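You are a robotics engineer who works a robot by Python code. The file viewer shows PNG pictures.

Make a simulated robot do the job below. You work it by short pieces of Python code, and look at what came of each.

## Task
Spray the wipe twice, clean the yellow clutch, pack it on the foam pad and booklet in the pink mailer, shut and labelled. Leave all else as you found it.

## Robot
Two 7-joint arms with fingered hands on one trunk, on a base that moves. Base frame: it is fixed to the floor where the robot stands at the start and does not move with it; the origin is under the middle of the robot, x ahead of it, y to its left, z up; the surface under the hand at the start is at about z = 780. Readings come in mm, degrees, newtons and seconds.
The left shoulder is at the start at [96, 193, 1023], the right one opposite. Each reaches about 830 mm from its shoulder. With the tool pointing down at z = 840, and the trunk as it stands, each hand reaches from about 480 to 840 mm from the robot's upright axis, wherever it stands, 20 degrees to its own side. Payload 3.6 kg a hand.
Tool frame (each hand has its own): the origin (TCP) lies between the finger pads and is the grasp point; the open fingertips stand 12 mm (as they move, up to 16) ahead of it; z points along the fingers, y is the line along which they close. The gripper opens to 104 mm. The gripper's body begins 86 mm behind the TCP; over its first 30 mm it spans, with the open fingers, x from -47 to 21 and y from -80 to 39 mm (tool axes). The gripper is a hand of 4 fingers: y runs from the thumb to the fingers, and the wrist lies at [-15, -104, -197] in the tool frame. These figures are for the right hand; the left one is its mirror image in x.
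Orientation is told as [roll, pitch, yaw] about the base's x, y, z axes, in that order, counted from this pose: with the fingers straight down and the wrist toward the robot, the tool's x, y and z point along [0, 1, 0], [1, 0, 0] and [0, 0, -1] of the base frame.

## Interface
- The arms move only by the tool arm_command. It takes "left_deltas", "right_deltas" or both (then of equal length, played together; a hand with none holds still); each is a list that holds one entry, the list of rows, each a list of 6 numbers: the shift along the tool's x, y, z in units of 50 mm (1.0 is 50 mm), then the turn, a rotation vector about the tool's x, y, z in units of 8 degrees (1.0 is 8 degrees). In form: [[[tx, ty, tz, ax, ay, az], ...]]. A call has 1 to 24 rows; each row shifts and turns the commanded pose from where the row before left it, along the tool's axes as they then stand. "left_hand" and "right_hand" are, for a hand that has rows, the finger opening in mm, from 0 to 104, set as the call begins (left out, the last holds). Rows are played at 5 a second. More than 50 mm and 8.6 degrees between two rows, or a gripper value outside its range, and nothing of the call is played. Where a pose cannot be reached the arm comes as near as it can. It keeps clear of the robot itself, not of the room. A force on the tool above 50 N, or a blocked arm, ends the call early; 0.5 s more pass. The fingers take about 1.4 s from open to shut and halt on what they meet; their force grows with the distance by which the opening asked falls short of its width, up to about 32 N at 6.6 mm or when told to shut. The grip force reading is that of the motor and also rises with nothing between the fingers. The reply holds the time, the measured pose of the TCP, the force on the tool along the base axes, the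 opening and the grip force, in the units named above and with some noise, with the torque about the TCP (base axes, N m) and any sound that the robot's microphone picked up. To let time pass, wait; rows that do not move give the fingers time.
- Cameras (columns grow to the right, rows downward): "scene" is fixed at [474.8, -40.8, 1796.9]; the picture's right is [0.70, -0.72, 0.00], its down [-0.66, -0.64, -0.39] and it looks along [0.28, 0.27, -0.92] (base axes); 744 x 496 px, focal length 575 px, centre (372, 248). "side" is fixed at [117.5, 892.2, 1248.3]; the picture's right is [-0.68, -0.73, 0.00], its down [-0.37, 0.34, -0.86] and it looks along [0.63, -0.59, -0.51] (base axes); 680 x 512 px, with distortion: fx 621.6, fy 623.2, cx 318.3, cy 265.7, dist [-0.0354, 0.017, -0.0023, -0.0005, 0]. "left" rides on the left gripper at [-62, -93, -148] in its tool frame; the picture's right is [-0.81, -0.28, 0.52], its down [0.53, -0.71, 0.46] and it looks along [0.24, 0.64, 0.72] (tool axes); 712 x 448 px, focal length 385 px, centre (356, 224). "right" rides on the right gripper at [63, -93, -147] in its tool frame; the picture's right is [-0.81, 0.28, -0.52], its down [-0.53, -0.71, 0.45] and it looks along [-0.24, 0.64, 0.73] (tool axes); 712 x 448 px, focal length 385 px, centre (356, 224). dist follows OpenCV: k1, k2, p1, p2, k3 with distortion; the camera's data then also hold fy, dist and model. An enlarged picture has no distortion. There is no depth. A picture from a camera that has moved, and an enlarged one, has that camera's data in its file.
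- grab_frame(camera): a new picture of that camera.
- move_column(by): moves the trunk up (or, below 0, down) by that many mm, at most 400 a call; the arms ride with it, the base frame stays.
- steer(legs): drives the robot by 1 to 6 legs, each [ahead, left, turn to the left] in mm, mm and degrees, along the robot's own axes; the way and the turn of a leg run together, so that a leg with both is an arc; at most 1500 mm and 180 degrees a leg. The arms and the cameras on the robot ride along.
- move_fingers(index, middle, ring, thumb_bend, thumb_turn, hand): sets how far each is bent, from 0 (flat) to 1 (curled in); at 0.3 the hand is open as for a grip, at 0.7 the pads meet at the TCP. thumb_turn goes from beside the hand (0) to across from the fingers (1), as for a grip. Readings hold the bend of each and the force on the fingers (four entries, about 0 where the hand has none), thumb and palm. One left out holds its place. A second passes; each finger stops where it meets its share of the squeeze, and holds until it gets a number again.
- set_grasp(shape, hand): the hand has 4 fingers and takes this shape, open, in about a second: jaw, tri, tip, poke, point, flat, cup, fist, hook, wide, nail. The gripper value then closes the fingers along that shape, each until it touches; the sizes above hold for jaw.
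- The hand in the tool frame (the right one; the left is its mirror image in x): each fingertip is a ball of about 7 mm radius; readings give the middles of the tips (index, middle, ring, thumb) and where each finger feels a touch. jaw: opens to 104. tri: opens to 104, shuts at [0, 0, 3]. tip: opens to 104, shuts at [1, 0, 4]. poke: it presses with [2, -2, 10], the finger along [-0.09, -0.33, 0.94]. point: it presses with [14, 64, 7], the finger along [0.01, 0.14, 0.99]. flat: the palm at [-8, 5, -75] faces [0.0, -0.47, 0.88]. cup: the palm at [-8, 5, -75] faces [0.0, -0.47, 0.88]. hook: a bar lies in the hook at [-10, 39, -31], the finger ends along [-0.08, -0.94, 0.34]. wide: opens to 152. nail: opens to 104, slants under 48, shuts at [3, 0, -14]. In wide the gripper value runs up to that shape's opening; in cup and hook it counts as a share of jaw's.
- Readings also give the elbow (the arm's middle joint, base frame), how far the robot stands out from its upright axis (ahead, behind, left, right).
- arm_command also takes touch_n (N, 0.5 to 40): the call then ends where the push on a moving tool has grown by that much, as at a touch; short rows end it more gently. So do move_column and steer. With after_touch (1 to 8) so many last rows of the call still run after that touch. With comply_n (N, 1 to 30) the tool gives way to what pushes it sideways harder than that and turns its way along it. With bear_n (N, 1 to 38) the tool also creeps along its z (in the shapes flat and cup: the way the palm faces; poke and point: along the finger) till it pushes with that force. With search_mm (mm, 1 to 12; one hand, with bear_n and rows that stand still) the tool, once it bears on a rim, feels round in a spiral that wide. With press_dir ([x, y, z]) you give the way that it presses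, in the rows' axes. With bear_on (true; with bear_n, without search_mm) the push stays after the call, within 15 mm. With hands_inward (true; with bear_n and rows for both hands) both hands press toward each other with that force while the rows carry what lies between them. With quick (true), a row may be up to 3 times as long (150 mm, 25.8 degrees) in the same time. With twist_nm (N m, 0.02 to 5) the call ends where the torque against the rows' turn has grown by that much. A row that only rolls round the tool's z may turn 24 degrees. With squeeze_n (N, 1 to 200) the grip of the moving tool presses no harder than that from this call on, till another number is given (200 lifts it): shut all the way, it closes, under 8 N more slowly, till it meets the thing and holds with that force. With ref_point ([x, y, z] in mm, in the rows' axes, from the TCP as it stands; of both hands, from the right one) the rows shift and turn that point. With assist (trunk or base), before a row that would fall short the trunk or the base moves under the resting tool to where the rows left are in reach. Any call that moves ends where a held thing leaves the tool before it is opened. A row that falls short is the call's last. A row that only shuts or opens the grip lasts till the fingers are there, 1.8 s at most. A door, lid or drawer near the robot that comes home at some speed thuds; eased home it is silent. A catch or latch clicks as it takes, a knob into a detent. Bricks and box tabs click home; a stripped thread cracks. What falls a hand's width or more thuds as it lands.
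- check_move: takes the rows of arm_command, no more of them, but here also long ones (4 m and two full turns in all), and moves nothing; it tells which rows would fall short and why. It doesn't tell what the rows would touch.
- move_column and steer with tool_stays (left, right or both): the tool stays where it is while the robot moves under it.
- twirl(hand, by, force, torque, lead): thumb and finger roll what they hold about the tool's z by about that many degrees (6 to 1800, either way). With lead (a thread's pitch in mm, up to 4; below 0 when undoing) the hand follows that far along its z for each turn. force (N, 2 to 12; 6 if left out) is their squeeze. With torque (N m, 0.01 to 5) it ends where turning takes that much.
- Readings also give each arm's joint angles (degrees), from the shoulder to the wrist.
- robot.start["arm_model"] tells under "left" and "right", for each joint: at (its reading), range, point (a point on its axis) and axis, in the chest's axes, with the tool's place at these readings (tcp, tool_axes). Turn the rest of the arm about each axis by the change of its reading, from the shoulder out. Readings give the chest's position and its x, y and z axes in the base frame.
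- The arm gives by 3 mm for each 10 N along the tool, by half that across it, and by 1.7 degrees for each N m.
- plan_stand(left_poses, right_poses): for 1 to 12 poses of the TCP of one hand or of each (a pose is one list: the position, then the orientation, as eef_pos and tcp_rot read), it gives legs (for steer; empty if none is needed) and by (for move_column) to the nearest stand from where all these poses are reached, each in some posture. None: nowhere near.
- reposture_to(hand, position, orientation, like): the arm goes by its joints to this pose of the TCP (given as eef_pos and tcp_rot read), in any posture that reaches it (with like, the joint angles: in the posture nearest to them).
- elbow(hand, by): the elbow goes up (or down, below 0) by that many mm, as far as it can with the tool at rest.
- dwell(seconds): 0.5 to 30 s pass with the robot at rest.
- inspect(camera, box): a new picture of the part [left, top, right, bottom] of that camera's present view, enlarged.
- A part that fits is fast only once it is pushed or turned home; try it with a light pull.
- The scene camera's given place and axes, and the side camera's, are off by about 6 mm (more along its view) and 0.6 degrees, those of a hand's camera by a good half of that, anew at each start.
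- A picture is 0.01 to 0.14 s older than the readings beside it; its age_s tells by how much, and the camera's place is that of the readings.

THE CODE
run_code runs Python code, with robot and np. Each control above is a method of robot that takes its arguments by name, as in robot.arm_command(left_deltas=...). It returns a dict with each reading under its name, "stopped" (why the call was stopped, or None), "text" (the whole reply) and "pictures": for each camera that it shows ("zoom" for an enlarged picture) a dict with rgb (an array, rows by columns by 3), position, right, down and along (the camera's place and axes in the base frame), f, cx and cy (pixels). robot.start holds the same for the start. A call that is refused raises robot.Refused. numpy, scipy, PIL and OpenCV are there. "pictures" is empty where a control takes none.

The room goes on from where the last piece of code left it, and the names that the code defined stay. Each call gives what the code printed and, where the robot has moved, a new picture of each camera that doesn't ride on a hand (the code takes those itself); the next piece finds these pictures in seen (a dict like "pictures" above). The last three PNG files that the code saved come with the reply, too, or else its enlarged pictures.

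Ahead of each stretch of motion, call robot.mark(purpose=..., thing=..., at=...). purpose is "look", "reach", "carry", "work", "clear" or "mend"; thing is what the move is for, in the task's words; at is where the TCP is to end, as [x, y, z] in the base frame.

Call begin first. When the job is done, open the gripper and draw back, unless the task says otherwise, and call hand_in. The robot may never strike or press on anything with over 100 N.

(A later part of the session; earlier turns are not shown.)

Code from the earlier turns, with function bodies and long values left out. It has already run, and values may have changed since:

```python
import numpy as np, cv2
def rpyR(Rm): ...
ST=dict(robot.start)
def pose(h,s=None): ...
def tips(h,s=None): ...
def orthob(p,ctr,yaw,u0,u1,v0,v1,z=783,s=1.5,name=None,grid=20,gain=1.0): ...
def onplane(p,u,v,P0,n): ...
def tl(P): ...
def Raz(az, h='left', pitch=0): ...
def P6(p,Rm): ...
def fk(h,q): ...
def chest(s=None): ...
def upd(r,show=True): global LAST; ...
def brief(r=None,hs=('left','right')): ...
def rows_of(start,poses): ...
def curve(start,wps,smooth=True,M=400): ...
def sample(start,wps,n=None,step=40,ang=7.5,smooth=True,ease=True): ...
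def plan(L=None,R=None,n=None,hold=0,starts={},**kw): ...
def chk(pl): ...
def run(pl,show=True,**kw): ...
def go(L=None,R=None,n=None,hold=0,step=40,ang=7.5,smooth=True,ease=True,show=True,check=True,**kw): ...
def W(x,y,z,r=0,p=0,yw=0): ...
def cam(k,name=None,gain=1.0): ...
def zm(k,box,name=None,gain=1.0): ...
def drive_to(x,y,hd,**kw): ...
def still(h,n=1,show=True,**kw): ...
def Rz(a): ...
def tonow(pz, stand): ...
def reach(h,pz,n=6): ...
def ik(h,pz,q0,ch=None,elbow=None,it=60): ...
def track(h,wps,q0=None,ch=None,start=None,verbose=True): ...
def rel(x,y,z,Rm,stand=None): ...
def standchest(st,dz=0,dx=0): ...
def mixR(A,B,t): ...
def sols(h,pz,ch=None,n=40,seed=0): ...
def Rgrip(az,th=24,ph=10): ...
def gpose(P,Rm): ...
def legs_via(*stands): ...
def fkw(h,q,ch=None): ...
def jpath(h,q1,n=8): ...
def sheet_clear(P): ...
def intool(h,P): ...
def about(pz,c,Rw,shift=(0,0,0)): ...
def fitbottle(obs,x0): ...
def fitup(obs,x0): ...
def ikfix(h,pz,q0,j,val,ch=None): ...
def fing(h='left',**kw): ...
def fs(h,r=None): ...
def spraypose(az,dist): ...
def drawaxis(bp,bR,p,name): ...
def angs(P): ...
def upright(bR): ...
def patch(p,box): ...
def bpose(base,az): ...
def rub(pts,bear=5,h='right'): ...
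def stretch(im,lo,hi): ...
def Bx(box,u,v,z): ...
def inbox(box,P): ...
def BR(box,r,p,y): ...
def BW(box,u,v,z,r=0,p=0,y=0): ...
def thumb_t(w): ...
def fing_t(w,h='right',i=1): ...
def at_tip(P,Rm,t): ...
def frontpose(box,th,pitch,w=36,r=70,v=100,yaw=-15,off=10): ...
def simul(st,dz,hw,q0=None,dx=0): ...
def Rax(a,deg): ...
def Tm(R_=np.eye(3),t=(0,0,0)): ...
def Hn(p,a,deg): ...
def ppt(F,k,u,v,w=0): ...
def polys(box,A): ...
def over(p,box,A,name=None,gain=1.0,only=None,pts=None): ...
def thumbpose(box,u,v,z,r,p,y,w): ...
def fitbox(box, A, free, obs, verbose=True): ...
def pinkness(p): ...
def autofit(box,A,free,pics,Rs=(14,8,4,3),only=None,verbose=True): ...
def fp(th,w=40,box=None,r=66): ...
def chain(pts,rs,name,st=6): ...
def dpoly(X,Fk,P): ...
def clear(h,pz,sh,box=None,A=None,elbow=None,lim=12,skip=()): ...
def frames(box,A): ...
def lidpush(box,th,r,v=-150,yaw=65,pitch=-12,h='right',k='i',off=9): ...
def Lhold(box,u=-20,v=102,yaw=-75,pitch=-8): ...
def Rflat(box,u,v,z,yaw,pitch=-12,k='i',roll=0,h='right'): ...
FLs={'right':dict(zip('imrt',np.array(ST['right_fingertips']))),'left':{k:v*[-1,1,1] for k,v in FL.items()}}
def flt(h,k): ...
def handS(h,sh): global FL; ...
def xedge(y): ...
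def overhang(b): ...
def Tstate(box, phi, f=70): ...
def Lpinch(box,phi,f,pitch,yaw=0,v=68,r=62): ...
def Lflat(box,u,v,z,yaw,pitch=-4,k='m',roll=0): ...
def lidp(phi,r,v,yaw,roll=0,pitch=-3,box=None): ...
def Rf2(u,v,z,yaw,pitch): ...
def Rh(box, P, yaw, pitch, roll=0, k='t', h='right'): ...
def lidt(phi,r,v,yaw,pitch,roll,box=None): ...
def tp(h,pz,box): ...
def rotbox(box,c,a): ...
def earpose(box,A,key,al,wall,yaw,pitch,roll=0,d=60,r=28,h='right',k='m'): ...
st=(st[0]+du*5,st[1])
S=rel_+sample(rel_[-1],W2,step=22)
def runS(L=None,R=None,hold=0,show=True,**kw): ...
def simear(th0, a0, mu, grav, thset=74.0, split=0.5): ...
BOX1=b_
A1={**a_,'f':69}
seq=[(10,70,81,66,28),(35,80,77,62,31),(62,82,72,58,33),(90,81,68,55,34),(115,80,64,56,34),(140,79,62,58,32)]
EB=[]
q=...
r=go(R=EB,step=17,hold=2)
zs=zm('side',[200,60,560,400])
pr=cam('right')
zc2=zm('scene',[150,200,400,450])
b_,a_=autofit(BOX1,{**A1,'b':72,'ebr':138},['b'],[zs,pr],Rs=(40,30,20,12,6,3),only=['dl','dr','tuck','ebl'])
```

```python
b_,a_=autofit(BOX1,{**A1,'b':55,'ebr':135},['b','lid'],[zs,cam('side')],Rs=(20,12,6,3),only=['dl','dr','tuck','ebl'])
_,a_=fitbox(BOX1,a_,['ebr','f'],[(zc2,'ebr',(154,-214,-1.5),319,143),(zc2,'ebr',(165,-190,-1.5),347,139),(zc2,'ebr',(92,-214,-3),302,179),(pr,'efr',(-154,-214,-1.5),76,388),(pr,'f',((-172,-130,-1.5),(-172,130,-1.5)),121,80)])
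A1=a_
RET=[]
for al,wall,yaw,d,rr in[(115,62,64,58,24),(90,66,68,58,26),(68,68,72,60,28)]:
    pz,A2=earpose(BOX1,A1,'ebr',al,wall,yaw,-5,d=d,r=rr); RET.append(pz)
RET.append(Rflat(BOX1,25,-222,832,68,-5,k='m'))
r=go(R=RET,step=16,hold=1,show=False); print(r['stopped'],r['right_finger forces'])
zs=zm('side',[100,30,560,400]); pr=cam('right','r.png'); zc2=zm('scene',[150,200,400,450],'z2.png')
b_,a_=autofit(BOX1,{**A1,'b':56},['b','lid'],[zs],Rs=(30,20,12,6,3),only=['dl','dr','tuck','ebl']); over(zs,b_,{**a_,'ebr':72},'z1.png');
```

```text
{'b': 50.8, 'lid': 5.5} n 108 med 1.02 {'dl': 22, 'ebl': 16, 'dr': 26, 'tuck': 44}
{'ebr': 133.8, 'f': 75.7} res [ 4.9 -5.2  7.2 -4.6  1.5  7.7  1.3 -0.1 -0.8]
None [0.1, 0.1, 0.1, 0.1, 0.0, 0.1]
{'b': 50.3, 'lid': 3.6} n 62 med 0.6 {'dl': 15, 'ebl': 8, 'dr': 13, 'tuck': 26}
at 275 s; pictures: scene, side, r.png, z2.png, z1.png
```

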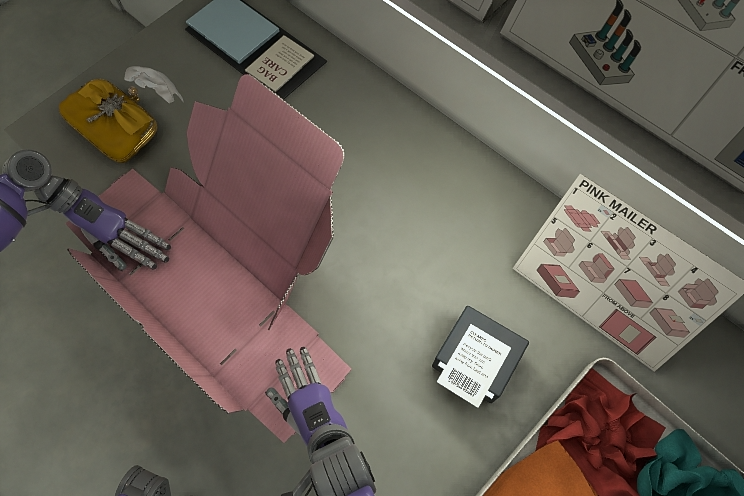

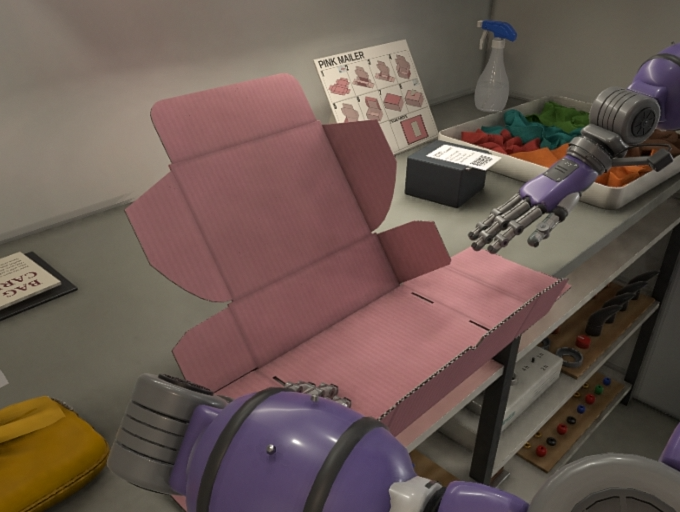

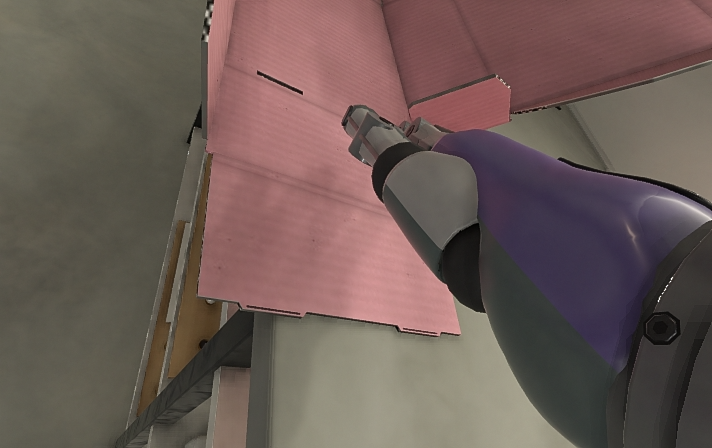

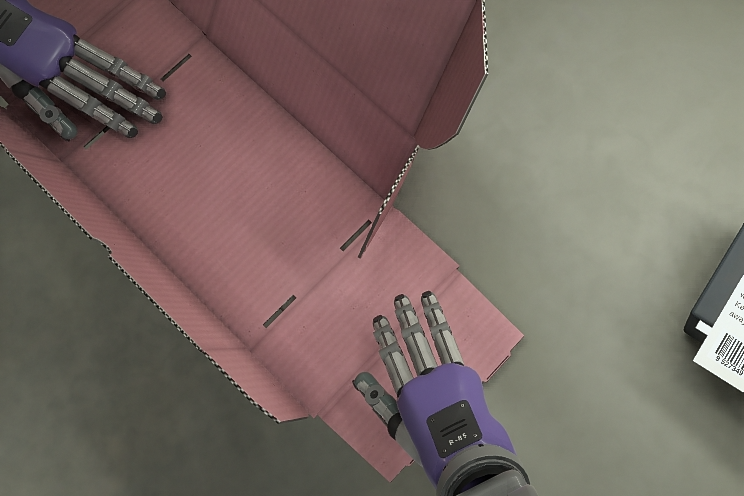

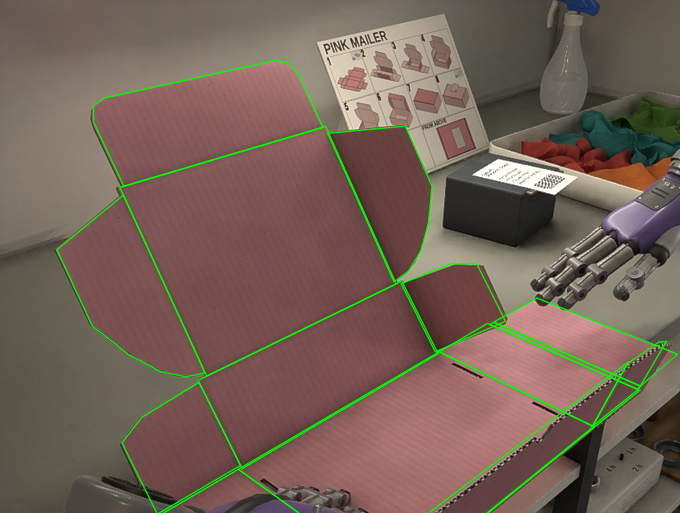

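```python
_,a_=fitbox(BOX1,{**a_,'ebr':67},['ebr'],[(zc2,'ebr',(92,-214,-1.5),361,257),(pr,'ebr',(154,-214,-1.5),510,88)])
A1={**a_,'f':74,'lid':3}
def eargrip(box,A,th,al,lean,p,r=56,d=64):
    A2={**A,'b':th,'ebr':al}; F=frames(box,A2)['ebr']; l,pp=np.radians([lean,p])
    z0=np.array([-np.cos(l),np.sin(l),0]); y0=np.array([0,0,1.]); z=z0*np.cos(pp)+y0*np.sin(pp); y=y0*np.cos(pp)-z0*np.sin(pp)
    Rm=F[:3,:3]@np.c_[np.cross(y,z),y,z]; P=(F@np.array([89+r,-130-d,-1.5,1]))[:3]
    return (P-Rm@np.array([0,0,3.]),Rm),A2
q0=np.array(ST['right_joint angles'])
for lean,p in((25,15),(35,15),(35,5),(45,10)):
    print('lean',lean,p); q=q0
    for th,al,w in((50,75,40),(50,85,3),(70,105,3),(92,122,3)):
        pz,A2=eargrip(BOX1,A1,th,al,lean,p); q,e,_,pts=ik('right',pz,q); print(' ',th,al,np.round(rpyR(pz[1])),np.round(q),round(e,1),np.round(inbox(BOX1,pz[0])),clear('right',pz,w,BOX1,A2,pts[3],lim=12,skip=('ebr',)))
```

```text
{'ebr': 64.9} res [ 3.4  3.4 -5.1 -3.3]
lean 25 15
  50 75 [ 15. -24. 100.] [ 94.  42. -71.  77. 132. -64. -65.] 0.0 [  79. -148.  867.] ['dr:palm -0']
  50 85 [ 16. -18.  92.] [ 98.  45. -76.  85. 125. -55. -50.] 0.0 [  77. -136.  868.] ['dr:palm 7']
  70 105 [ -6. -10.  79.] [110.  48. -94. 115.  61. -37.  16.] 0.0 [  50. -114.  858.] []
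  92 122 [-28. -14.  67.] [ 95.  37. -92. 127.   6. -71.  47.] 0.0 [ 31. -96. 838.] []
lean 35 15
  50 75 [  4. -25. 102.] [ 93.  47. -70.  86. 128. -55. -68.] 0.0 [  78. -148.  867.] []
  50 85 [  5. -18.  95.] [ 98.  48. -77.  94. 118. -46. -50.] 0.0 [  76. -136.  868.] []
  70 105 [-16.  -9.  82.] [105.  48. -90. 120.  45. -44.  19.] 0.0 [  49. -114.  858.] []
  92 122 [-38. -13.  69.] [ 91.  33. -92. 127.  -2. -80.  40.] 0.0 [ 31. -96. 838.] []
lean 35 5
  50 75 [  4. -15. 103.] [ 98.  45. -73.  88. 118. -58. -56.] 0.0 [  78. -147.  867.] []
  50 85 [ 5. -8. 95.] [103.  45. -79.  93. 108. -53. -39.] 0.0 [  76. -136.  868.] []
  70 105 [-16.   0.  79.] [110.  41. -92. 117.  52. -55.  20.] 0.0 [  49. -113.  858.] []
  92 122 [-37.  -5.  63.] [102.  26. -98. 123.  12. -88.  46.] 0.0 [ 31. -95. 838.] []
lean 45 10
  50 75 [ -6. -20. 105.] [ 94.  51. -72.  97. 116. -46. -62.] 0.0 [  78. -148.  867.] []
  50 85 [ -5. -13.  97.] [101.  50. -80. 102. 102. -42. -40.] 0.0 [  76. -136.  868.] []
  70 105 [-26.  -4.  82.] [102.  43. -87. 124.  35. -58.  20.] 0.0 [  49. -113.  858.] []
  92 122 [-47.  -8.  67.] [ 92.  26. -95. 124.  -5. -92.  36.] 0.0 [ 31. -95. 838.] []
at 275 s; pictures: none, as the robot has not moved
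```

```python
G0,A2=eargrip(BOX1,A1,50,70,32,12)
pre=(G0[0]-G0[1][:,2]*42,G0[1])
Rw=[(Bx(BOX1,35,-262,885),mixR(pose('right')[1],G0[1],0.5)),(pre[0]+Rz(BOX1[1])@[-8,-12,6],mixR(pose('right')[1],G0[1],0.9)),(G0[0]-G0[1][:,2]*22,G0[1]),G0]
q=np.array(ST['right_joint angles']); S=sample(pose('right'),Rw,step=24)
for i,s in enumerate(S):
    w=max(44,104-15*i); q,e,_,pts=ik('right',s,q); print(w,round(e,1),np.round(inbox(BOX1,s[0])),clear('right',s,w,BOX1,A1,pts[3],lim=12))
print(np.round(q))
```

```text
104 0.0 [ -13. -308.  820.] []
89 0.0 [  -2. -301.  839.] []
74 0.0 [  10. -290.  857.] []
59 0.0 [  22. -277.  873.] []
44 0.0 [  35. -262.  885.] []
44 0.0 [  48. -244.  894.] []
44 0.0 [  60. -225.  901.] []
44 0.0 [  71. -205.  907.] []
44 0.0 [  80. -183.  910.] []
44 0.0 [  84. -167.  895.] []
44 0.0 [  82. -156.  874.] []
44 0.0 [  80. -153.  866.] ['dr:palm 9']
[ 93.  44. -70.  80. 131. -63. -71.]
at 275 s; pictures: none, as the robot has not moved
```

```python
robot.mark(purpose='reach',thing='pink mailer right back ear',at=[float(x) for x in G0[0]])
r=upd(robot.set_grasp(shape='jaw',hand='right'),False)
r=go(R=Rw,step=26,right_hand=40,show=False); print(r['stopped'],r['right_finger forces'])
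pr=cam('right'); over(pr,BOX1,A1,'r.png',pts=tips('right')); zs=zm('side',[300,130,520,330]); over(zs,BOX1,A1,'z1.png',only=['ebr','b'])
F=frames(BOX1,A1)['ebr']; print((tips('right')-F[:3,3])@F[:3,:3])
```

```text
None [0.0, 0.0, 0.0, 0.0, 0.0, 0.0]
[[ 147.5 -199.3   31. ]
 [ 156.5 -185.7   29.6]
 [ 168.6 -173.2   29.3]
 [ 142.  -194.8  -23.7]]
at 279 s; pictures: scene, side, r.png, z1.png
```

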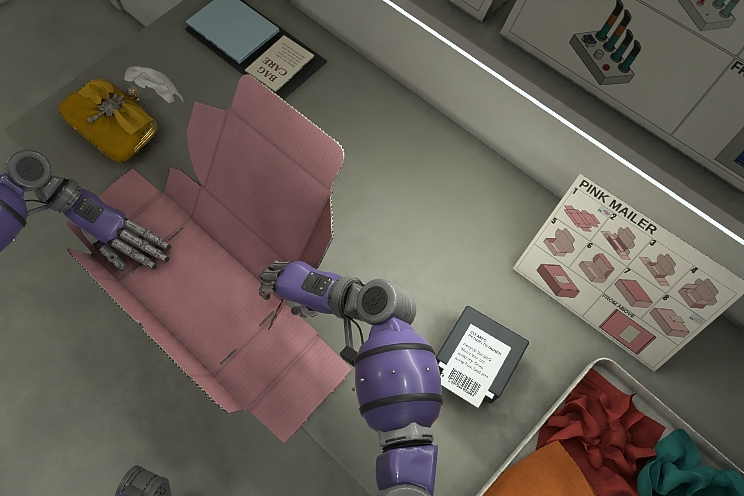

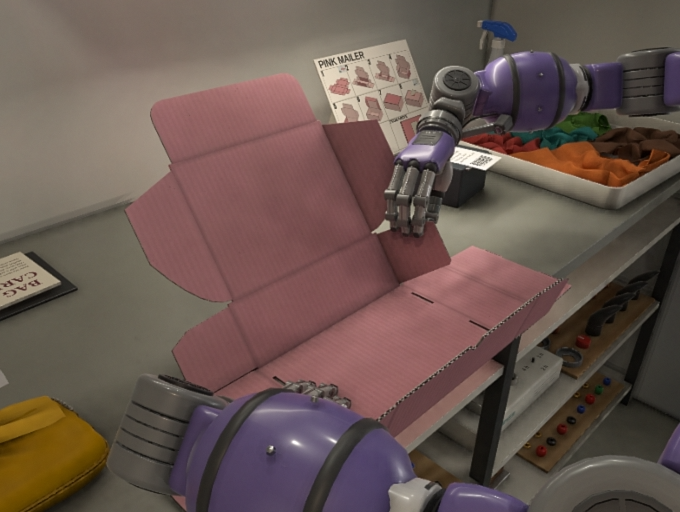

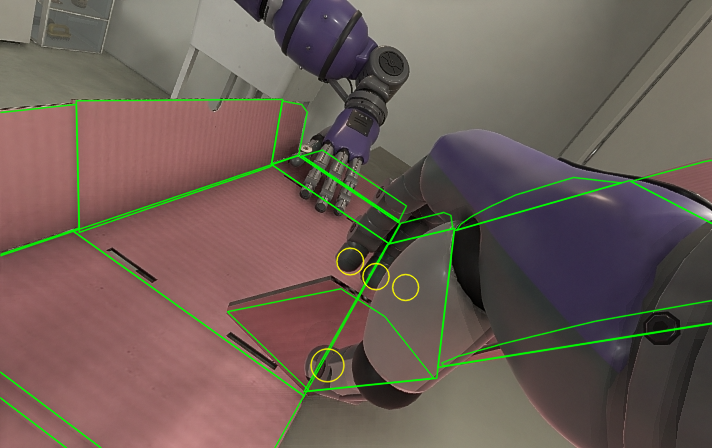

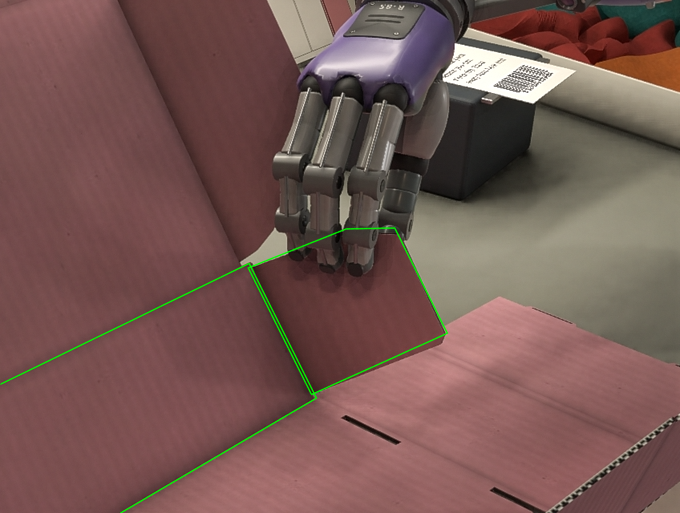

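```python
_,A1=fitbox(BOX1,A1,['b','ebr'],[(pr,'ebr',(92,-214,-3),228,309),(pr,'ebr',(154,-214,-3),334,281),(zs,'ebr',(92,-214,0),441,343),(zs,'ebr',(154,-214,0),392,229)])
G0,_=eargrip(BOX1,A1,A1['b'],A1['ebr']+2,32,12,r=53)
r=go(R=[G0],n=2,hold=2,right_hand=0,show=False); fs('right')
P=[eargrip(BOX1,A1,th,al,32,12,r=53)[0] for th,al in((62,88),(76,106),(88,121))]
robot.mark(purpose='work',thing='pink mailer back wall',at=[float(x) for x in P[-1][0]])
r=go(R=P,step=14,ang=6,hold=1); fs('right')
pr=cam('right'); over(pr,BOX1,{**A1,'b':88,'ebr':121},'r.png'); zs=zm('side',[200,20,560,400]); over(zs,BOX1,{**A1,'b':88,'ebr':121},'z1.png');
```

```text
{'b': 51.6, 'ebr': 69.3} res [-0.7 -1.4  1.2 -0.4  2.1 -2.3  1.1  1.4]
t 280.2 tips [[6.2, 9.3, 4.3], [-11.0, 10.5, 4.2], [-28.1, 10.8, 0.8], [0.4, -11.5, 4.0]] bend [0.68, 0.68, 0.67, 0.69, 1.0] ff [0.0, 0.1, 0.1, 0.0, 0.2, 0.1] touch None F [-0.22, 0.42, -0.03] {}
t 283.2 stopped None base [59.3, 192.8, 18.7] chest [114.9, 209.4, 1137.7]
  left [451.8, 628.0, 749.4] [1.6, -8.6, -73.3] F [-2.7, -3.3, 32.7] w 96.3 g 0.1 ff [11.6, 19.3, 2.7, 0.0, 0.0, 0.1] q [70.1, 45.8, -34.9, 63.1, 100.8, -86.1, -93.9] el [158.3, 649.5, 961.5]
  right [534.0, 335.5, 837.9] [-30.4, -8.6, 67.6] F [1.9, 0.9, 0.0] w 0.0 g 32.4 ff [17.3, 8.2, 6.6, 0.1, 31.0, 0.0] q [94.5, 34.2, -89.2, 125.2, 11.7, -76.2, 39.8] el [475.1, -31.8, 1004.1]
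  extra {'left_still pressing with': 32, 'left_touch': [[-12.1, 95.0, -19.4], [11.6, 107.4, -18.3], [32.9, 96.7, -19.6], None], 'right_touch': [[7.2, 1.7, 2.8], [-9.9, 1.6, 3.3], [-27.9, 2.3, 0.0], [1.0, -2.0, 3.2]], "right joints allow a turn about the tool's z of": [120.0, -240.0], 'stops so far': 1}
t 283.2 tips [[6.2, 5.4, 3.7], [-9.8, 6.4, 3.2], [-28.6, 6.0, 0.2], [1.4, -6.1, 3.3]] bend [0.7, 0.7, 0.7, 0.72, 1.0] ff [17.3, 8.2, 6.6, 0.1, 31.0, 0.0] touch [[7.2, 1.7, 2.8], [-9.9, 1.6, 3.3], [-27.9, 2.3, 0.0], [1.0, -2.0, 3.2]] F None {}
at 283 s; pictures: scene, side, r.png, z1.png
```

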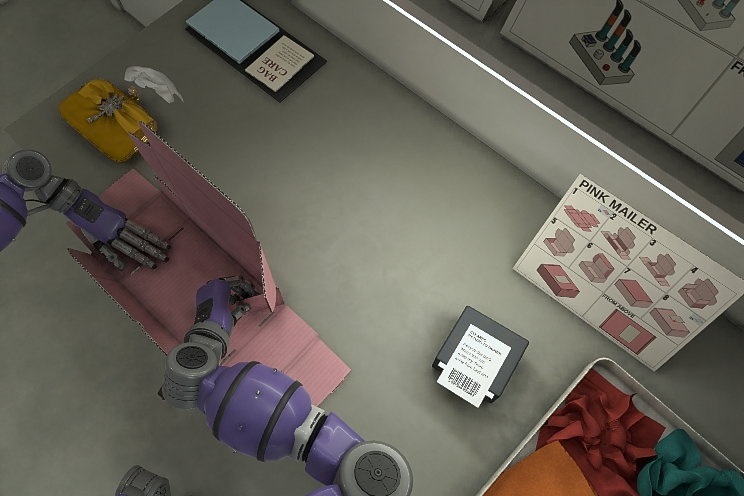

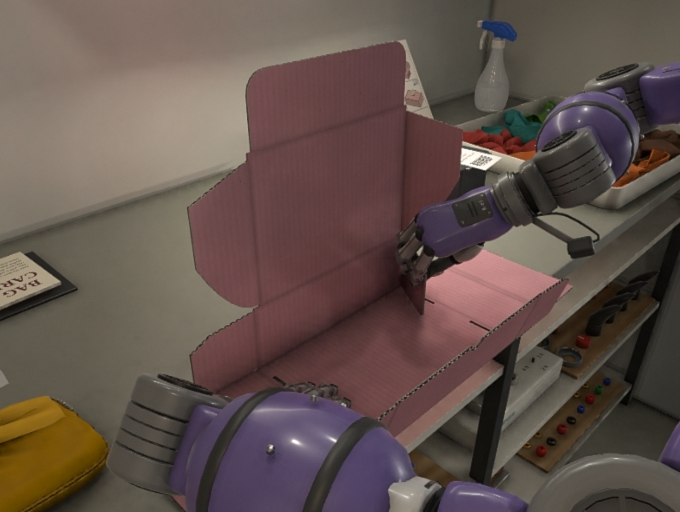

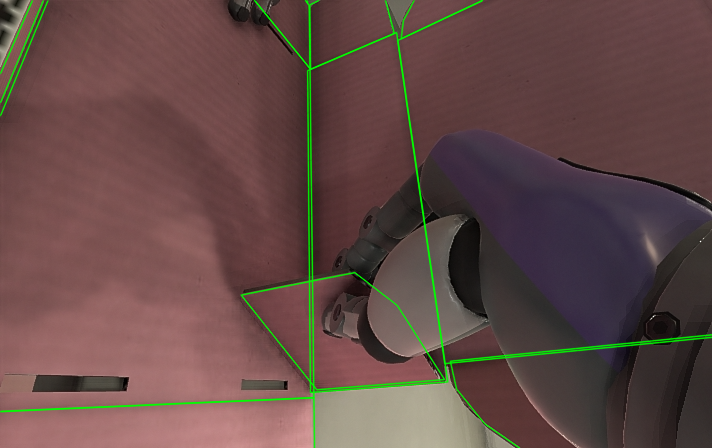

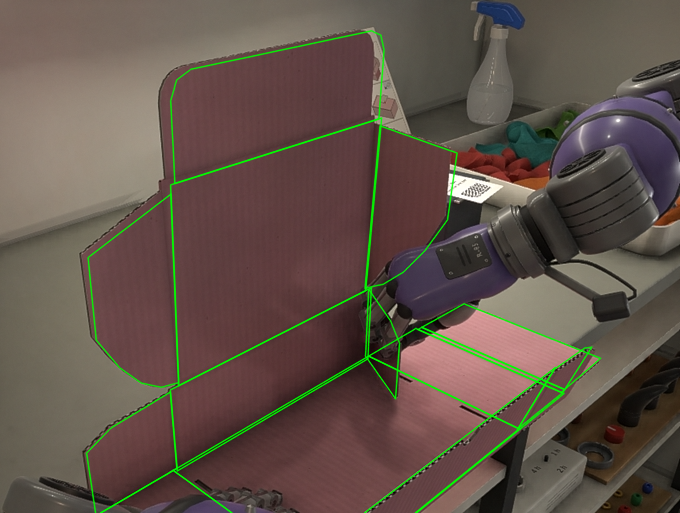

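```python
A1={**A1,'b':91,'ebr':121,'lid':2}
FLs['left']=dict(zip('imrt',np.array([[-12.1,95,-23.5],[11.2,102.8,-15.3],[32.1,95,-20.5],[-43.5,55.5,-47]])))
seqB=[(0,91,-84,66,40),(30,91,-78,62,42),(60,91,-72,58,44),(90,91,-68,55,44),(115,91,-64,56,44),(142,91,-62,58,44)]
seqF=[(0,74,-55,50,26),(30,82,-62,56,30),(60,84,-72,60,32),(90,82,-84,62,32),(115,80,-92,68,30),(140,78,-96,72,28)]
def flap(box,th,r,u,yaw,pitch,roll=0,k='m',h='left',off=9):
    s=1 if h=='left' else -1; a=np.radians(th)
    return Rh(box,(u,s*(133+r*np.cos(a)+off*np.sin(a)),781.5+r*np.sin(a)-off*np.cos(a)),yaw,pitch,roll,k,h)
for st in[(0,440,-5),(-10,420,0)]:
    ch=standchest(st,102,-21); print(st)
    q,e,_,pts=ik('right',pose('right'),ST['right_joint angles'],ch,it=200); print('R',np.round(q),round(e,1),np.round(pts[3]))
    q,e,_,pts=ik('left',pose('left'),ST['left_joint angles'],ch,it=200); print('L',np.round(q),round(e,1),np.round(pts[3]))
    for key,seq in(('ebl',seqB),('efl',seqF)):
        for al,wall,yaw,d,rr in seq:
            pz,A2=earpose(BOX1,{**A1,'ebl':75} if key=='efl' else A1,key,al,wall,yaw,-5,d=d,r=rr,h='left'); q,e,_,pts=ik('left',pz,q,ch)
            print(key,al,np.round(q),round(e,1),np.round(pts[3]),clear('left',pz,'flat',BOX1,A2,pts[3],lim=10) if st[0]==0 else '')
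    for th,rr,u,yaw,pit in((-4,155,-68,-50,-15),(30,155,-45,-60,-15),(60,155,-20,-75,-10),(90,155,-10,-88,-5)):
        pz=flap(BOX1,th,rr,u,yaw,pit); q,e,_,pts=ik('left',pz,q,ch); print('flap',th,np.round(q),round(e,1),np.round(pts[3]),clear('left',pz,'flat',BOX1,{**A1,'ebl':80,'efl':80,'l1':max(th,0)},pts[3],lim=10) if st[0]==0 else '')
    pz=BW(BOX1,-5,128,830,0,0,-90); q,e,_,pts=ik('left',pz,q,ch); print('pinch',np.round(q),round(e,1),np.round(pts[3]))
```

```text
(0, 440, -5)
R [110.  49. -94. 116.  35. -36.  10.] 0.0 [ 254.    7. 1055.]
L [ 47.  62. -27. 106.  94. -52. -56.] 0.0 [168. 889. 972.]
ebl 0 [ 85.  47. -34.  55.  97. -87. -84.] 0.0 [295. 824. 993.] ['ebl:i -0']
ebl 30 [ 69.  58. -28.  78. 101. -77. -71.] 0.0 [232. 870. 988.] ['ebl:i -0']
ebl 60 [ 56.  66. -25.  97. 102. -63. -58.] 0.0 [ 187.  898. 1003.] ['ebl:i -0']
ebl 90 [ 53.  68. -26. 108.  95. -55. -44.] 0.0 [ 177.  903. 1007.] ['ebl:i -0', 'ebl:m 1']
ebl 115 [ 54.  67. -29. 113.  86. -52. -32.] 0.0 [ 180.  900. 1001.] ['ebl:i 8', 'ebl:m 0', 'ebl:r 9']
ebl 142 [ 57.  62. -31. 114.  79. -54. -24.] 0.0 [194. 886. 984.] ['ebl:m 1', 'ebl:r -0']
efl 0 [ 62. 104. -77. 137.  49.  -5.   7.] 0.0 [ 104.  935. 1171.] ['efl:r -0']
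efl 30 [  6. 121. -27. 128.  61.  16.   7.] 0.0 [ 214.  889. 1240.] ['efl:m 4', 'efl:r -0']
efl 60 [ -8. 135. -16. 117.  53.  29.  20.] 0.0 [ 281.  838. 1255.] ['efl:m -0', 'efl:r 4']
efl 90 [-16. 145. -11. 107.  46.  39.  26.] 0.0 [ 324.  791. 1254.] ['efl:i 6', 'efl:m 0']
efl 115 [-19. 147.  -4. 102.  38.  41.  33.] 0.0 [ 338.  776. 1245.] ['efl:i -0', 'efl:m 0', 'ebl:r 7']
efl 140 [-21. 147.   2. 102.  32.  39.  37.] 0.0 [ 343.  773. 1239.] ['efl:i -0', 'efl:m 8']
flap -4 [  9. 102. -41. 108.  50.  32.  11.] 0.0 [ 159.  930. 1156.] ['l3:i 7', 'l3:m -1', 'l3:r 7']
flap 30 [  9. 120. -38. 110.  43.  42.  24.] 0.0 [ 201.  895. 1239.] ['l3:i -7', 'l3:m -0', 'l3:r 7']
flap 60 [  5. 137. -26. 107.  36.  50.  38.] 0.0 [ 249.  835. 1296.] ['l3:i -1', 'l3:m -0', 'l3:r 10']
flap 90 [  1. 147. -12. 104.  28.  50.  49.] 0.0 [ 279.  785. 1318.] ['l3:i 8', 'l3:m -0', 'l3:r 9']
pinch [-19. 147.  16. 103.  10.  28.  71.] 0.5 [ 342.  767. 1249.]
(-10, 420, 0)
R [108.  52. -92. 117.  32. -38.  14.] 0.0 [ 268.   -1. 1053.]
L [ 56.  55. -31.  99.  93. -59. -59.] 0.0 [152. 859. 951.]
ebl 0 [ 97.  36. -39.  37.  92. -90. -92.] 0.0 [ 304.  782. 1012.] 
ebl 30 [ 80.  49. -33.  68.  97. -82. -75.] 0.0 [231. 838. 983.] 
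ebl 60 [ 68.  57. -30.  88.  98. -71. -61.] 0.0 [179. 867. 981.] 
ebl 90 [ 63.  59. -31. 100.  93. -63. -48.] 0.0 [164. 873. 980.] 
ebl 115 [ 62.  59. -32. 106.  86. -60. -37.] 0.0 [163. 871. 976.] 
ebl 142 [ 65.  55. -35. 107.  80. -60. -30.] 0.0 [177. 859. 965.] 
efl 0 [ 25. 105. -38. 133.  97.  -3. -36.] 0.0 [ 100.  919. 1179.] 
efl 30 [ 47.  93. -43. 122. 114. -27. -56.] 0.0 [  86.  925. 1127.] 
efl 60 [ 54.  78. -36. 110. 108. -50. -59.] 0.0 [ 112.  914. 1053.] 
efl 90 [ 66.  64. -37. 100. 104. -68. -65.] 0.0 [ 159.  886. 1002.] 
efl 115 [ 73.  56. -40.  95. 102. -76. -69.] 0.0 [194. 861. 984.] 
efl 140 [ 75.  53. -42.  94. 100. -78. -69.] 0.0 [208. 849. 976.] 
flap -4 [  74.   92.  -88.  101.  164.  -27. -128.] 32.5 [  77.  925. 1110.] 
flap 30 [ 80.  95. -76. 103. 154. -39. -97.] 0.0 [  70.  926. 1129.] 
flap 60 [ 87.  84. -60.  99. 130. -61. -73.] 0.0 [ 120.  920. 1098.] 
flap 90 [ 98.  67. -57.  96. 117. -77. -63.] 0.0 [ 197.  891. 1068.] 
pinch [ 97.  50. -66.  96. 100. -68. -52.] 0.0 [ 263.  834. 1024.]
at 283 s; pictures: none, as the robot has not moved
```

```python
PL=[earpose(BOX1,A1,'ebl',al,wall,yaw,-5,d=d,r=rr,h='left')[0] for al,wall,yaw,d,rr in seqB[::2]+seqB[-1:]]
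PL+=[Lflat(BOX1,0,240,830,-62,-5)]+[earpose(BOX1,A1,'efl',al,wall,yaw,-5,d=d,r=rr,h='left')[0] for al,wall,yaw,d,rr in seqF[::2]+seqF[-1:]]
PL+=[Lflat(BOX1,-60,230,830,-65,-5)]+[flap(BOX1,th,rr,u,yaw,pit) for th,rr,u,yaw,pit in((-4,155,-68,-50,-15),(30,155,-45,-60,-15),(90,155,-10,-85,-5))]+[BW(BOX1,-5,128,830,0,0,-88)]
for st in[(-50,440,0),(-50,520,0),(-50,520,-10),(-60,590,-8),(-40,560,5),(-80,560,-15)]:
    ch=standchest(st,102,-21)
    qr,e,_,pts=ik('right',pose('right'),ST['right_joint angles'],ch,it=200)
    q,e,_,pts=ik('left',pose('left'),ST['left_joint angles'],ch,it=200); cur=pose('left'); Q=[]; E=[]
    for pz in PL:
        for s in sample(cur,[pz],ease=False,step=60,ang=15): q,e,_,pts=ik('left',s,q,ch,it=12); Q.append(q); E.append(e)
        cur=pz
    Q=np.array(Q); print(st,'R',np.round(qr),'L min',np.round(Q.min(0)),'max',np.round(Q.max(0)),'err',round(max(E),1))
```

```text
(-50, 440, 0) R [112.  51. -94. 108.  41. -31.   6.] L min [  8.  29. -45.  25.  78. -89. -96.] max [103.  91.  -1. 129. 129. -20. -19.] err 15.4
(-50, 520, 0) R [ 119.   61. -103.  106.   57.  -20.  -10.] L min [ 29.  25. -52.  33.  54. -84. -86.] max [101.  80. -27. 136. 116. -14.   2.] err 0.0
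(-50, 520, -10) R [ 123.   45. -109.   98.   64.  -17.  -14.] L min [  31.   43. -147.   51.   25.  -82. -121.] max [140. 100. -25. 140. 164.  -8.  39.] err 48.7
(-60, 590, -8) R [ 127.   52. -114.   92.  107.  -13.  -59.] L min [ 20.  31. -56.  52.  35. -78. -73.] max [ 93.  89. -29. 141. 109.  -7.  20.] err 0.0
(-40, 560, 5) R [ 120.   75. -106.  109.   68.  -16.  -24.] L min [ 44.  17. -61.  35.  47. -81. -82.] max [101.  71. -40. 137.  97. -20.   4.] err 0.0
(-80, 560, -15) R [ 124.   36. -109.   82.  107.  -16.  -57.] L min [  34.   43. -147.   48.   26.  -80. -108.] max [141. 103. -26. 140. 164.  -3.  42.] err 42.7
at 283 s; pictures: none, as the robot has not moved
```

```python
robot.mark(purpose='reach',thing='pink mailer left ears',at=[float(x) for x in PL[0][0]])
r=upd(robot.steer(legs=[drive_to(-40,545,3)],tool_stays='both'))
zc2=zm('scene',[0,40,430,480]); b_,a_=autofit(BOX1,{**A1,'b':87},['x','y','yaw'],[zc2,cam('right'),cam('left')],Rs=(15,8,4),only=['l3','r3','l1','r1'])
over(zc2,b_,a_,'z1.png'); print(overhang(b_),inbox(b_,pose('right')[0]))
```

```text
t 291.7 stopped None base [-38.7, 540.4, 3.3] chest [19.7, 544.0, 1134.0]
  left [453.3, 626.2, 749.6] [1.6, -8.9, -72.6] F [-3.0, -0.1, 32.2] w 96.3 g 0.1 ff [8.7, 23.4, 0.8, 0.0, 0.0, 0.1] q [62.8, 35.0, -43.1, 96.7, 74.4, -60.6, -43.0] el [177.4, 909.1, 905.1]
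  right [533.5, 336.8, 838.8] [-30.8, -8.9, 67.4] F [0.5, 0.5, -0.1] w 0.0 g 32.2 ff [19.5, 6.8, 5.4, 0.0, 31.1, 0.1] q [113.8, 69.8, -105.8, 110.1, 55.5, -17.3, -10.6] el [196.3, 78.2, 1099.6]
  extra {'left_still pressing with': 32, 'left_touch': [[-11.7, 95.3, -20.6], [10.3, 108.1, -18.0], [31.6, 98.0, -18.5], None], 'right_touch': [[5.9, 1.1, 3.3], [-11.3, 0.8, 2.4], [-27.1, 2.4, -1.4], [0.0, -2.5, 3.6]], 'stops so far': 1}
{'x': 494.9, 'y': 432.6, 'yaw': 1.6} n 52 med 0.7 {'r1': 6, 'r3': 23, 'l1': 5, 'l3': 18}
[45, 48, 46, 41] [ 35.9 -96.8 838.8]
at 292 s; pictures: scene, side, z1.png
```

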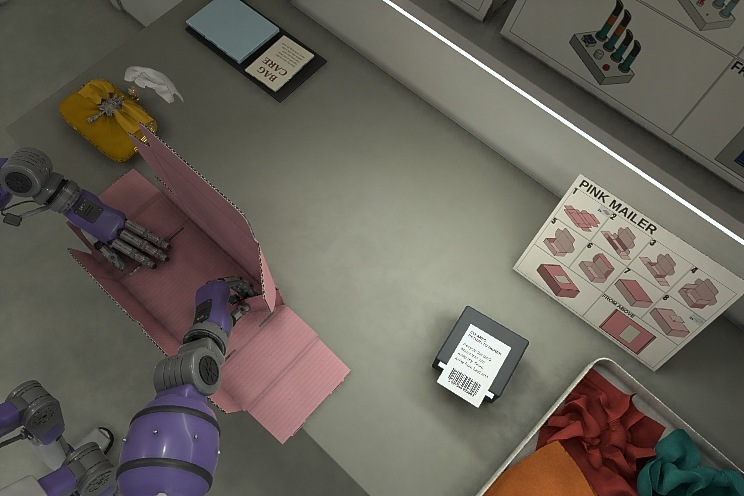

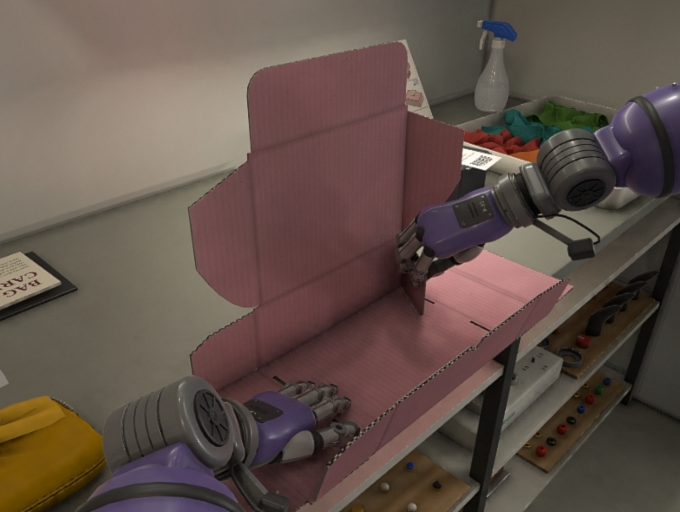

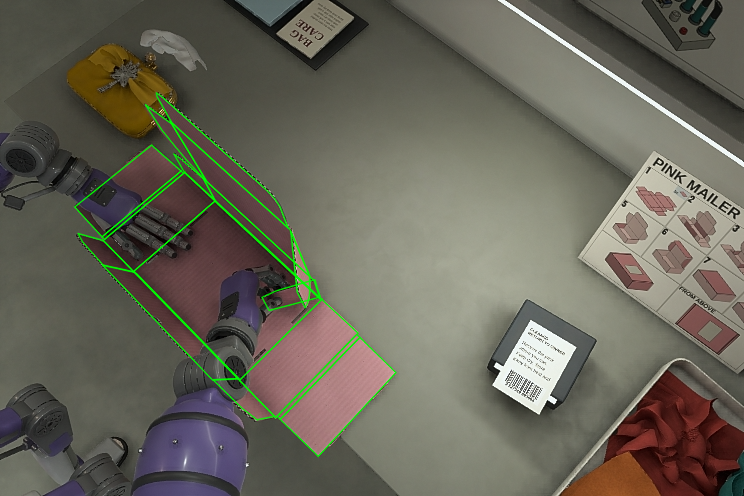

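```python
import inspect as _i
print(A1,b_,BOX1)
print(seqB,seqF)
print(pose('left'),pose('right'))
cam('scene','s.png');cam('side','d.png');cam('right','r.png')
```

```text
{'f': 74, 'b': 91, 'efl': 0, 'efr': 0, 'ebl': 0, 'ebr': 121, 'lid': 2, 'dl': 0, 'dr': 40, 'tuck': np.float64(-1.0967004109957266), 'l1': 0, 'l2': 0, 'l3': 0, 'r1': 0, 'r2': 0, 'r3': 0, 'pitch': 0, 'roll': 0, 'dz': 0} (array([494.9, 432.6]), np.float64(1.637364455000946)) (array([495.6, 431.9]), np.float64(2.0036383012083276))
[(0, 91, -84, 66, 40), (30, 91, -78, 62, 42), (60, 91, -72, 58, 44), (90, 91, -68, 55, 44), (115, 91, -64, 56, 44), (142, 91, -62, 58, 44)] [(0, 74, -55, 50, 26), (30, 82, -62, 56, 30), (60, 84, -72, 60, 32), (90, 82, -84, 62, 32), (115, 80, -92, 68, 30), (140, 78, -96, 72, 28)]
(array([453.3, 626.2, 749.6]), array([[ 1. ,  0.3,  0.1],
       [ 0.3, -0.9, -0.1],
       [ 0. ,  0.2, -1. ]])) (array([533.5, 336.8, 838.8]), array([[-0.8,  0.4,  0.5],
       [ 0.4,  0.9, -0.1],
       [-0.5,  0.2, -0.8]]))
at 292 s; pictures: s.png, d.png, r.png
```

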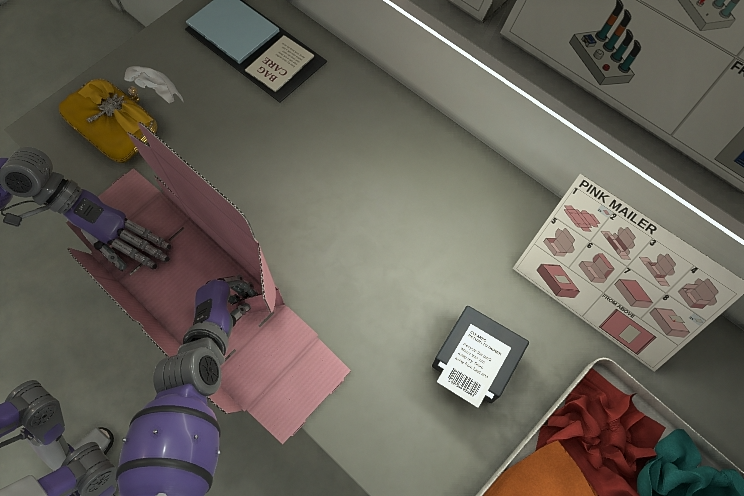

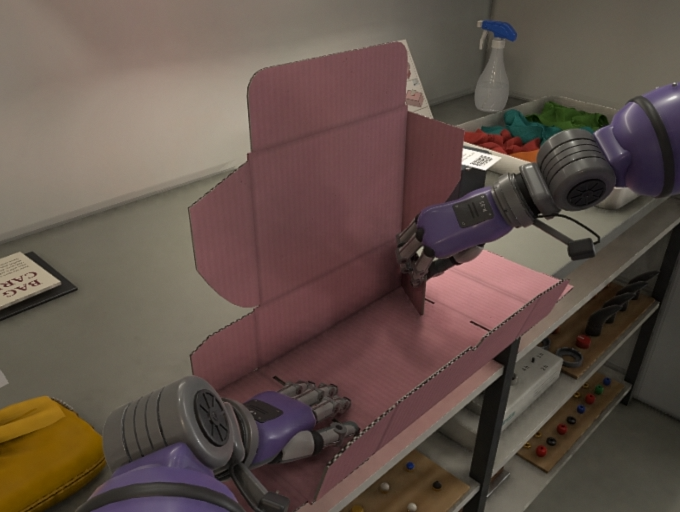

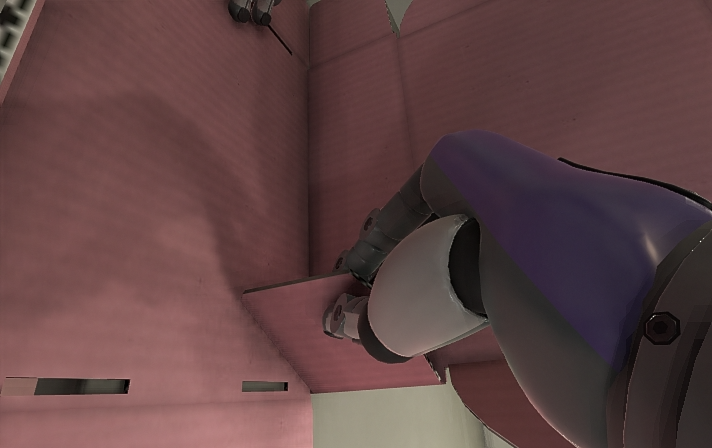

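```python
zm('scene',[505,165,744,380],'sheet.png',gain=1.3)
print(LAST['text'][:3000])
print(robot.start.keys())
```

```text
time: 291.7
left_eef_pos: [453.3, 626.2, 749.6]
left_tcp_rot: [1.6, -8.9, -72.6]
left_wrist_force: [-3.0, -0.1, 32.2]
left_still pressing with: 32
left_moment: [-3.06, -1.26, -0.37]
left_gripper_width: 96.3
left_grasp_force: 0.1
left_shape: flat
left_bend: [0.0, 0.0, 0.0, 0.7, 0.0]
left_finger forces: [8.7, 23.4, 0.8, 0.0, 0.0, 0.1]
left_fingertips: [[-12.2, 95.5, -24.9], [10.4, 107.4, -21.9], [32.3, 99.1, -24.1], [-40.5, 57.2, -47.8]]
left_touch: [[-11.7, 95.3, -20.6], [10.3, 108.1, -18.0], [31.6, 98.0, -18.5], -]
left_joint angles: [62.8, 35.0, -43.1, 96.7, 74.4, -60.6, -43.0]
left_elbow: [177.4, 909.1, 905.1]
right_eef_pos: [533.5, 336.8, 838.8]
right_tcp_rot: [-30.8, -8.9, 67.4]
right_wrist_force: [0.5, 0.5, -0.1]
right_moment: [-0.08, 0.09, 0.05]
right_gripper_width: 0.0
right_grasp_force: 32.2
right_shape: jaw
right_bend: [0.7, 0.7, 0.71, 0.72, 1.0]
right_finger forces: [19.5, 6.8, 5.4, 0.0, 31.1, 0.1]
right_fingertips: [[6.2, 5.4, 3.7], [-11.4, 6.2, 3.2], [-26.4, 5.9, -0.2], [1.0, -5.9, 3.2]]
right_touch: [[5.9, 1.1, 3.3], [-11.3, 0.8, 2.4], [-27.1, 2.4, -1.4], [0.0, -2.5, 3.6]]
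right_joint angles: [113.8, 69.8, -105.8, 110.1, 55.5, -17.3, -10.6]
right_elbow: [196.3, 78.2, 1099.6]
trunk travel left (down, up): [-358.0, 178.0]
robot x, y, heading: [-38.7, 540.4, 3.3]
stands out: [598.0, 273.0, 434.0, 545.0]
chest position: [19.7, 544.0, 1134.0]
chest axes: [[0.8555, 0.0468, -0.5157], [-0.0547, 0.9985, -0.0002], [0.5149, 0.0283, 0.8568]]
stops so far: 1
dict_keys(['stopped', 'text', 'time', 'left_eef_pos', 'left_tcp_rot', 'left_wrist_force', 'left_moment', 'left_gripper_width', 'left_grasp_force', 'left_shape', 'left_bend', 'left_finger forces', 'left_fingertips', 'left_joint angles', 'left_elbow', 'right_eef_pos', 'right_tcp_rot', 'right_wrist_force', 'right_moment', 'right_gripper_width', 'right_grasp_force', 'right_shape', 'right_bend', 'right_finger forces', 'right_fingertips', 'right_joint angles', 'right_elbow', 'trunk travel left (down, up)', 'robot x, y, heading', 'stands out', 'chest position', 'chest axes', 'pictures', 'arm_model'])
at 292 s; pictures: sheet.png
```

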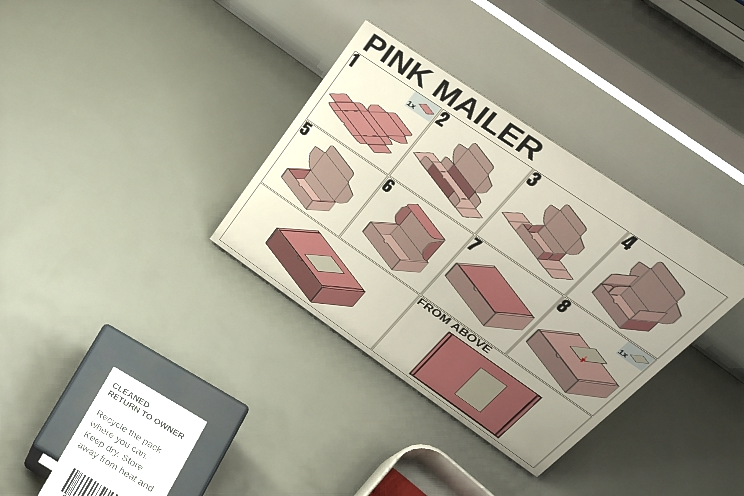

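```python
ps=cam('scene'); pd=cam('side'); pr=cam('right')
A1['b']=87
b2,A2=autofit(b_,A1,['x','y','yaw','b','f','lid','dr','tuck'],[ps,pd])
over(ps,b2,A2,'s.png');over(pd,b2,A2,'d.png');over(pr,b2,A2,'r.png')
print(inbox(b2,pose('right')[0]))
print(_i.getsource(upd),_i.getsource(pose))
```

```text
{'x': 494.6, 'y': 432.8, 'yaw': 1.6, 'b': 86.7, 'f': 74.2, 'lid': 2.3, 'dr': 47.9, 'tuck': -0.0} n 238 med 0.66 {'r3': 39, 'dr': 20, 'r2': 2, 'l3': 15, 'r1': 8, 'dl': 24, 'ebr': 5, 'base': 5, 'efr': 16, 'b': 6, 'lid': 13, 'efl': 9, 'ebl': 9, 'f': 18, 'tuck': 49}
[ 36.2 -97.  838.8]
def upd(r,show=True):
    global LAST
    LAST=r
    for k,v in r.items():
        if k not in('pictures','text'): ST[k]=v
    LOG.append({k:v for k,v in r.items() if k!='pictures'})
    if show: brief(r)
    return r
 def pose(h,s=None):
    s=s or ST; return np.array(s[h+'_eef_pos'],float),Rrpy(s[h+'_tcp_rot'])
at 292 s; pictures: s.png, d.png, r.png
```

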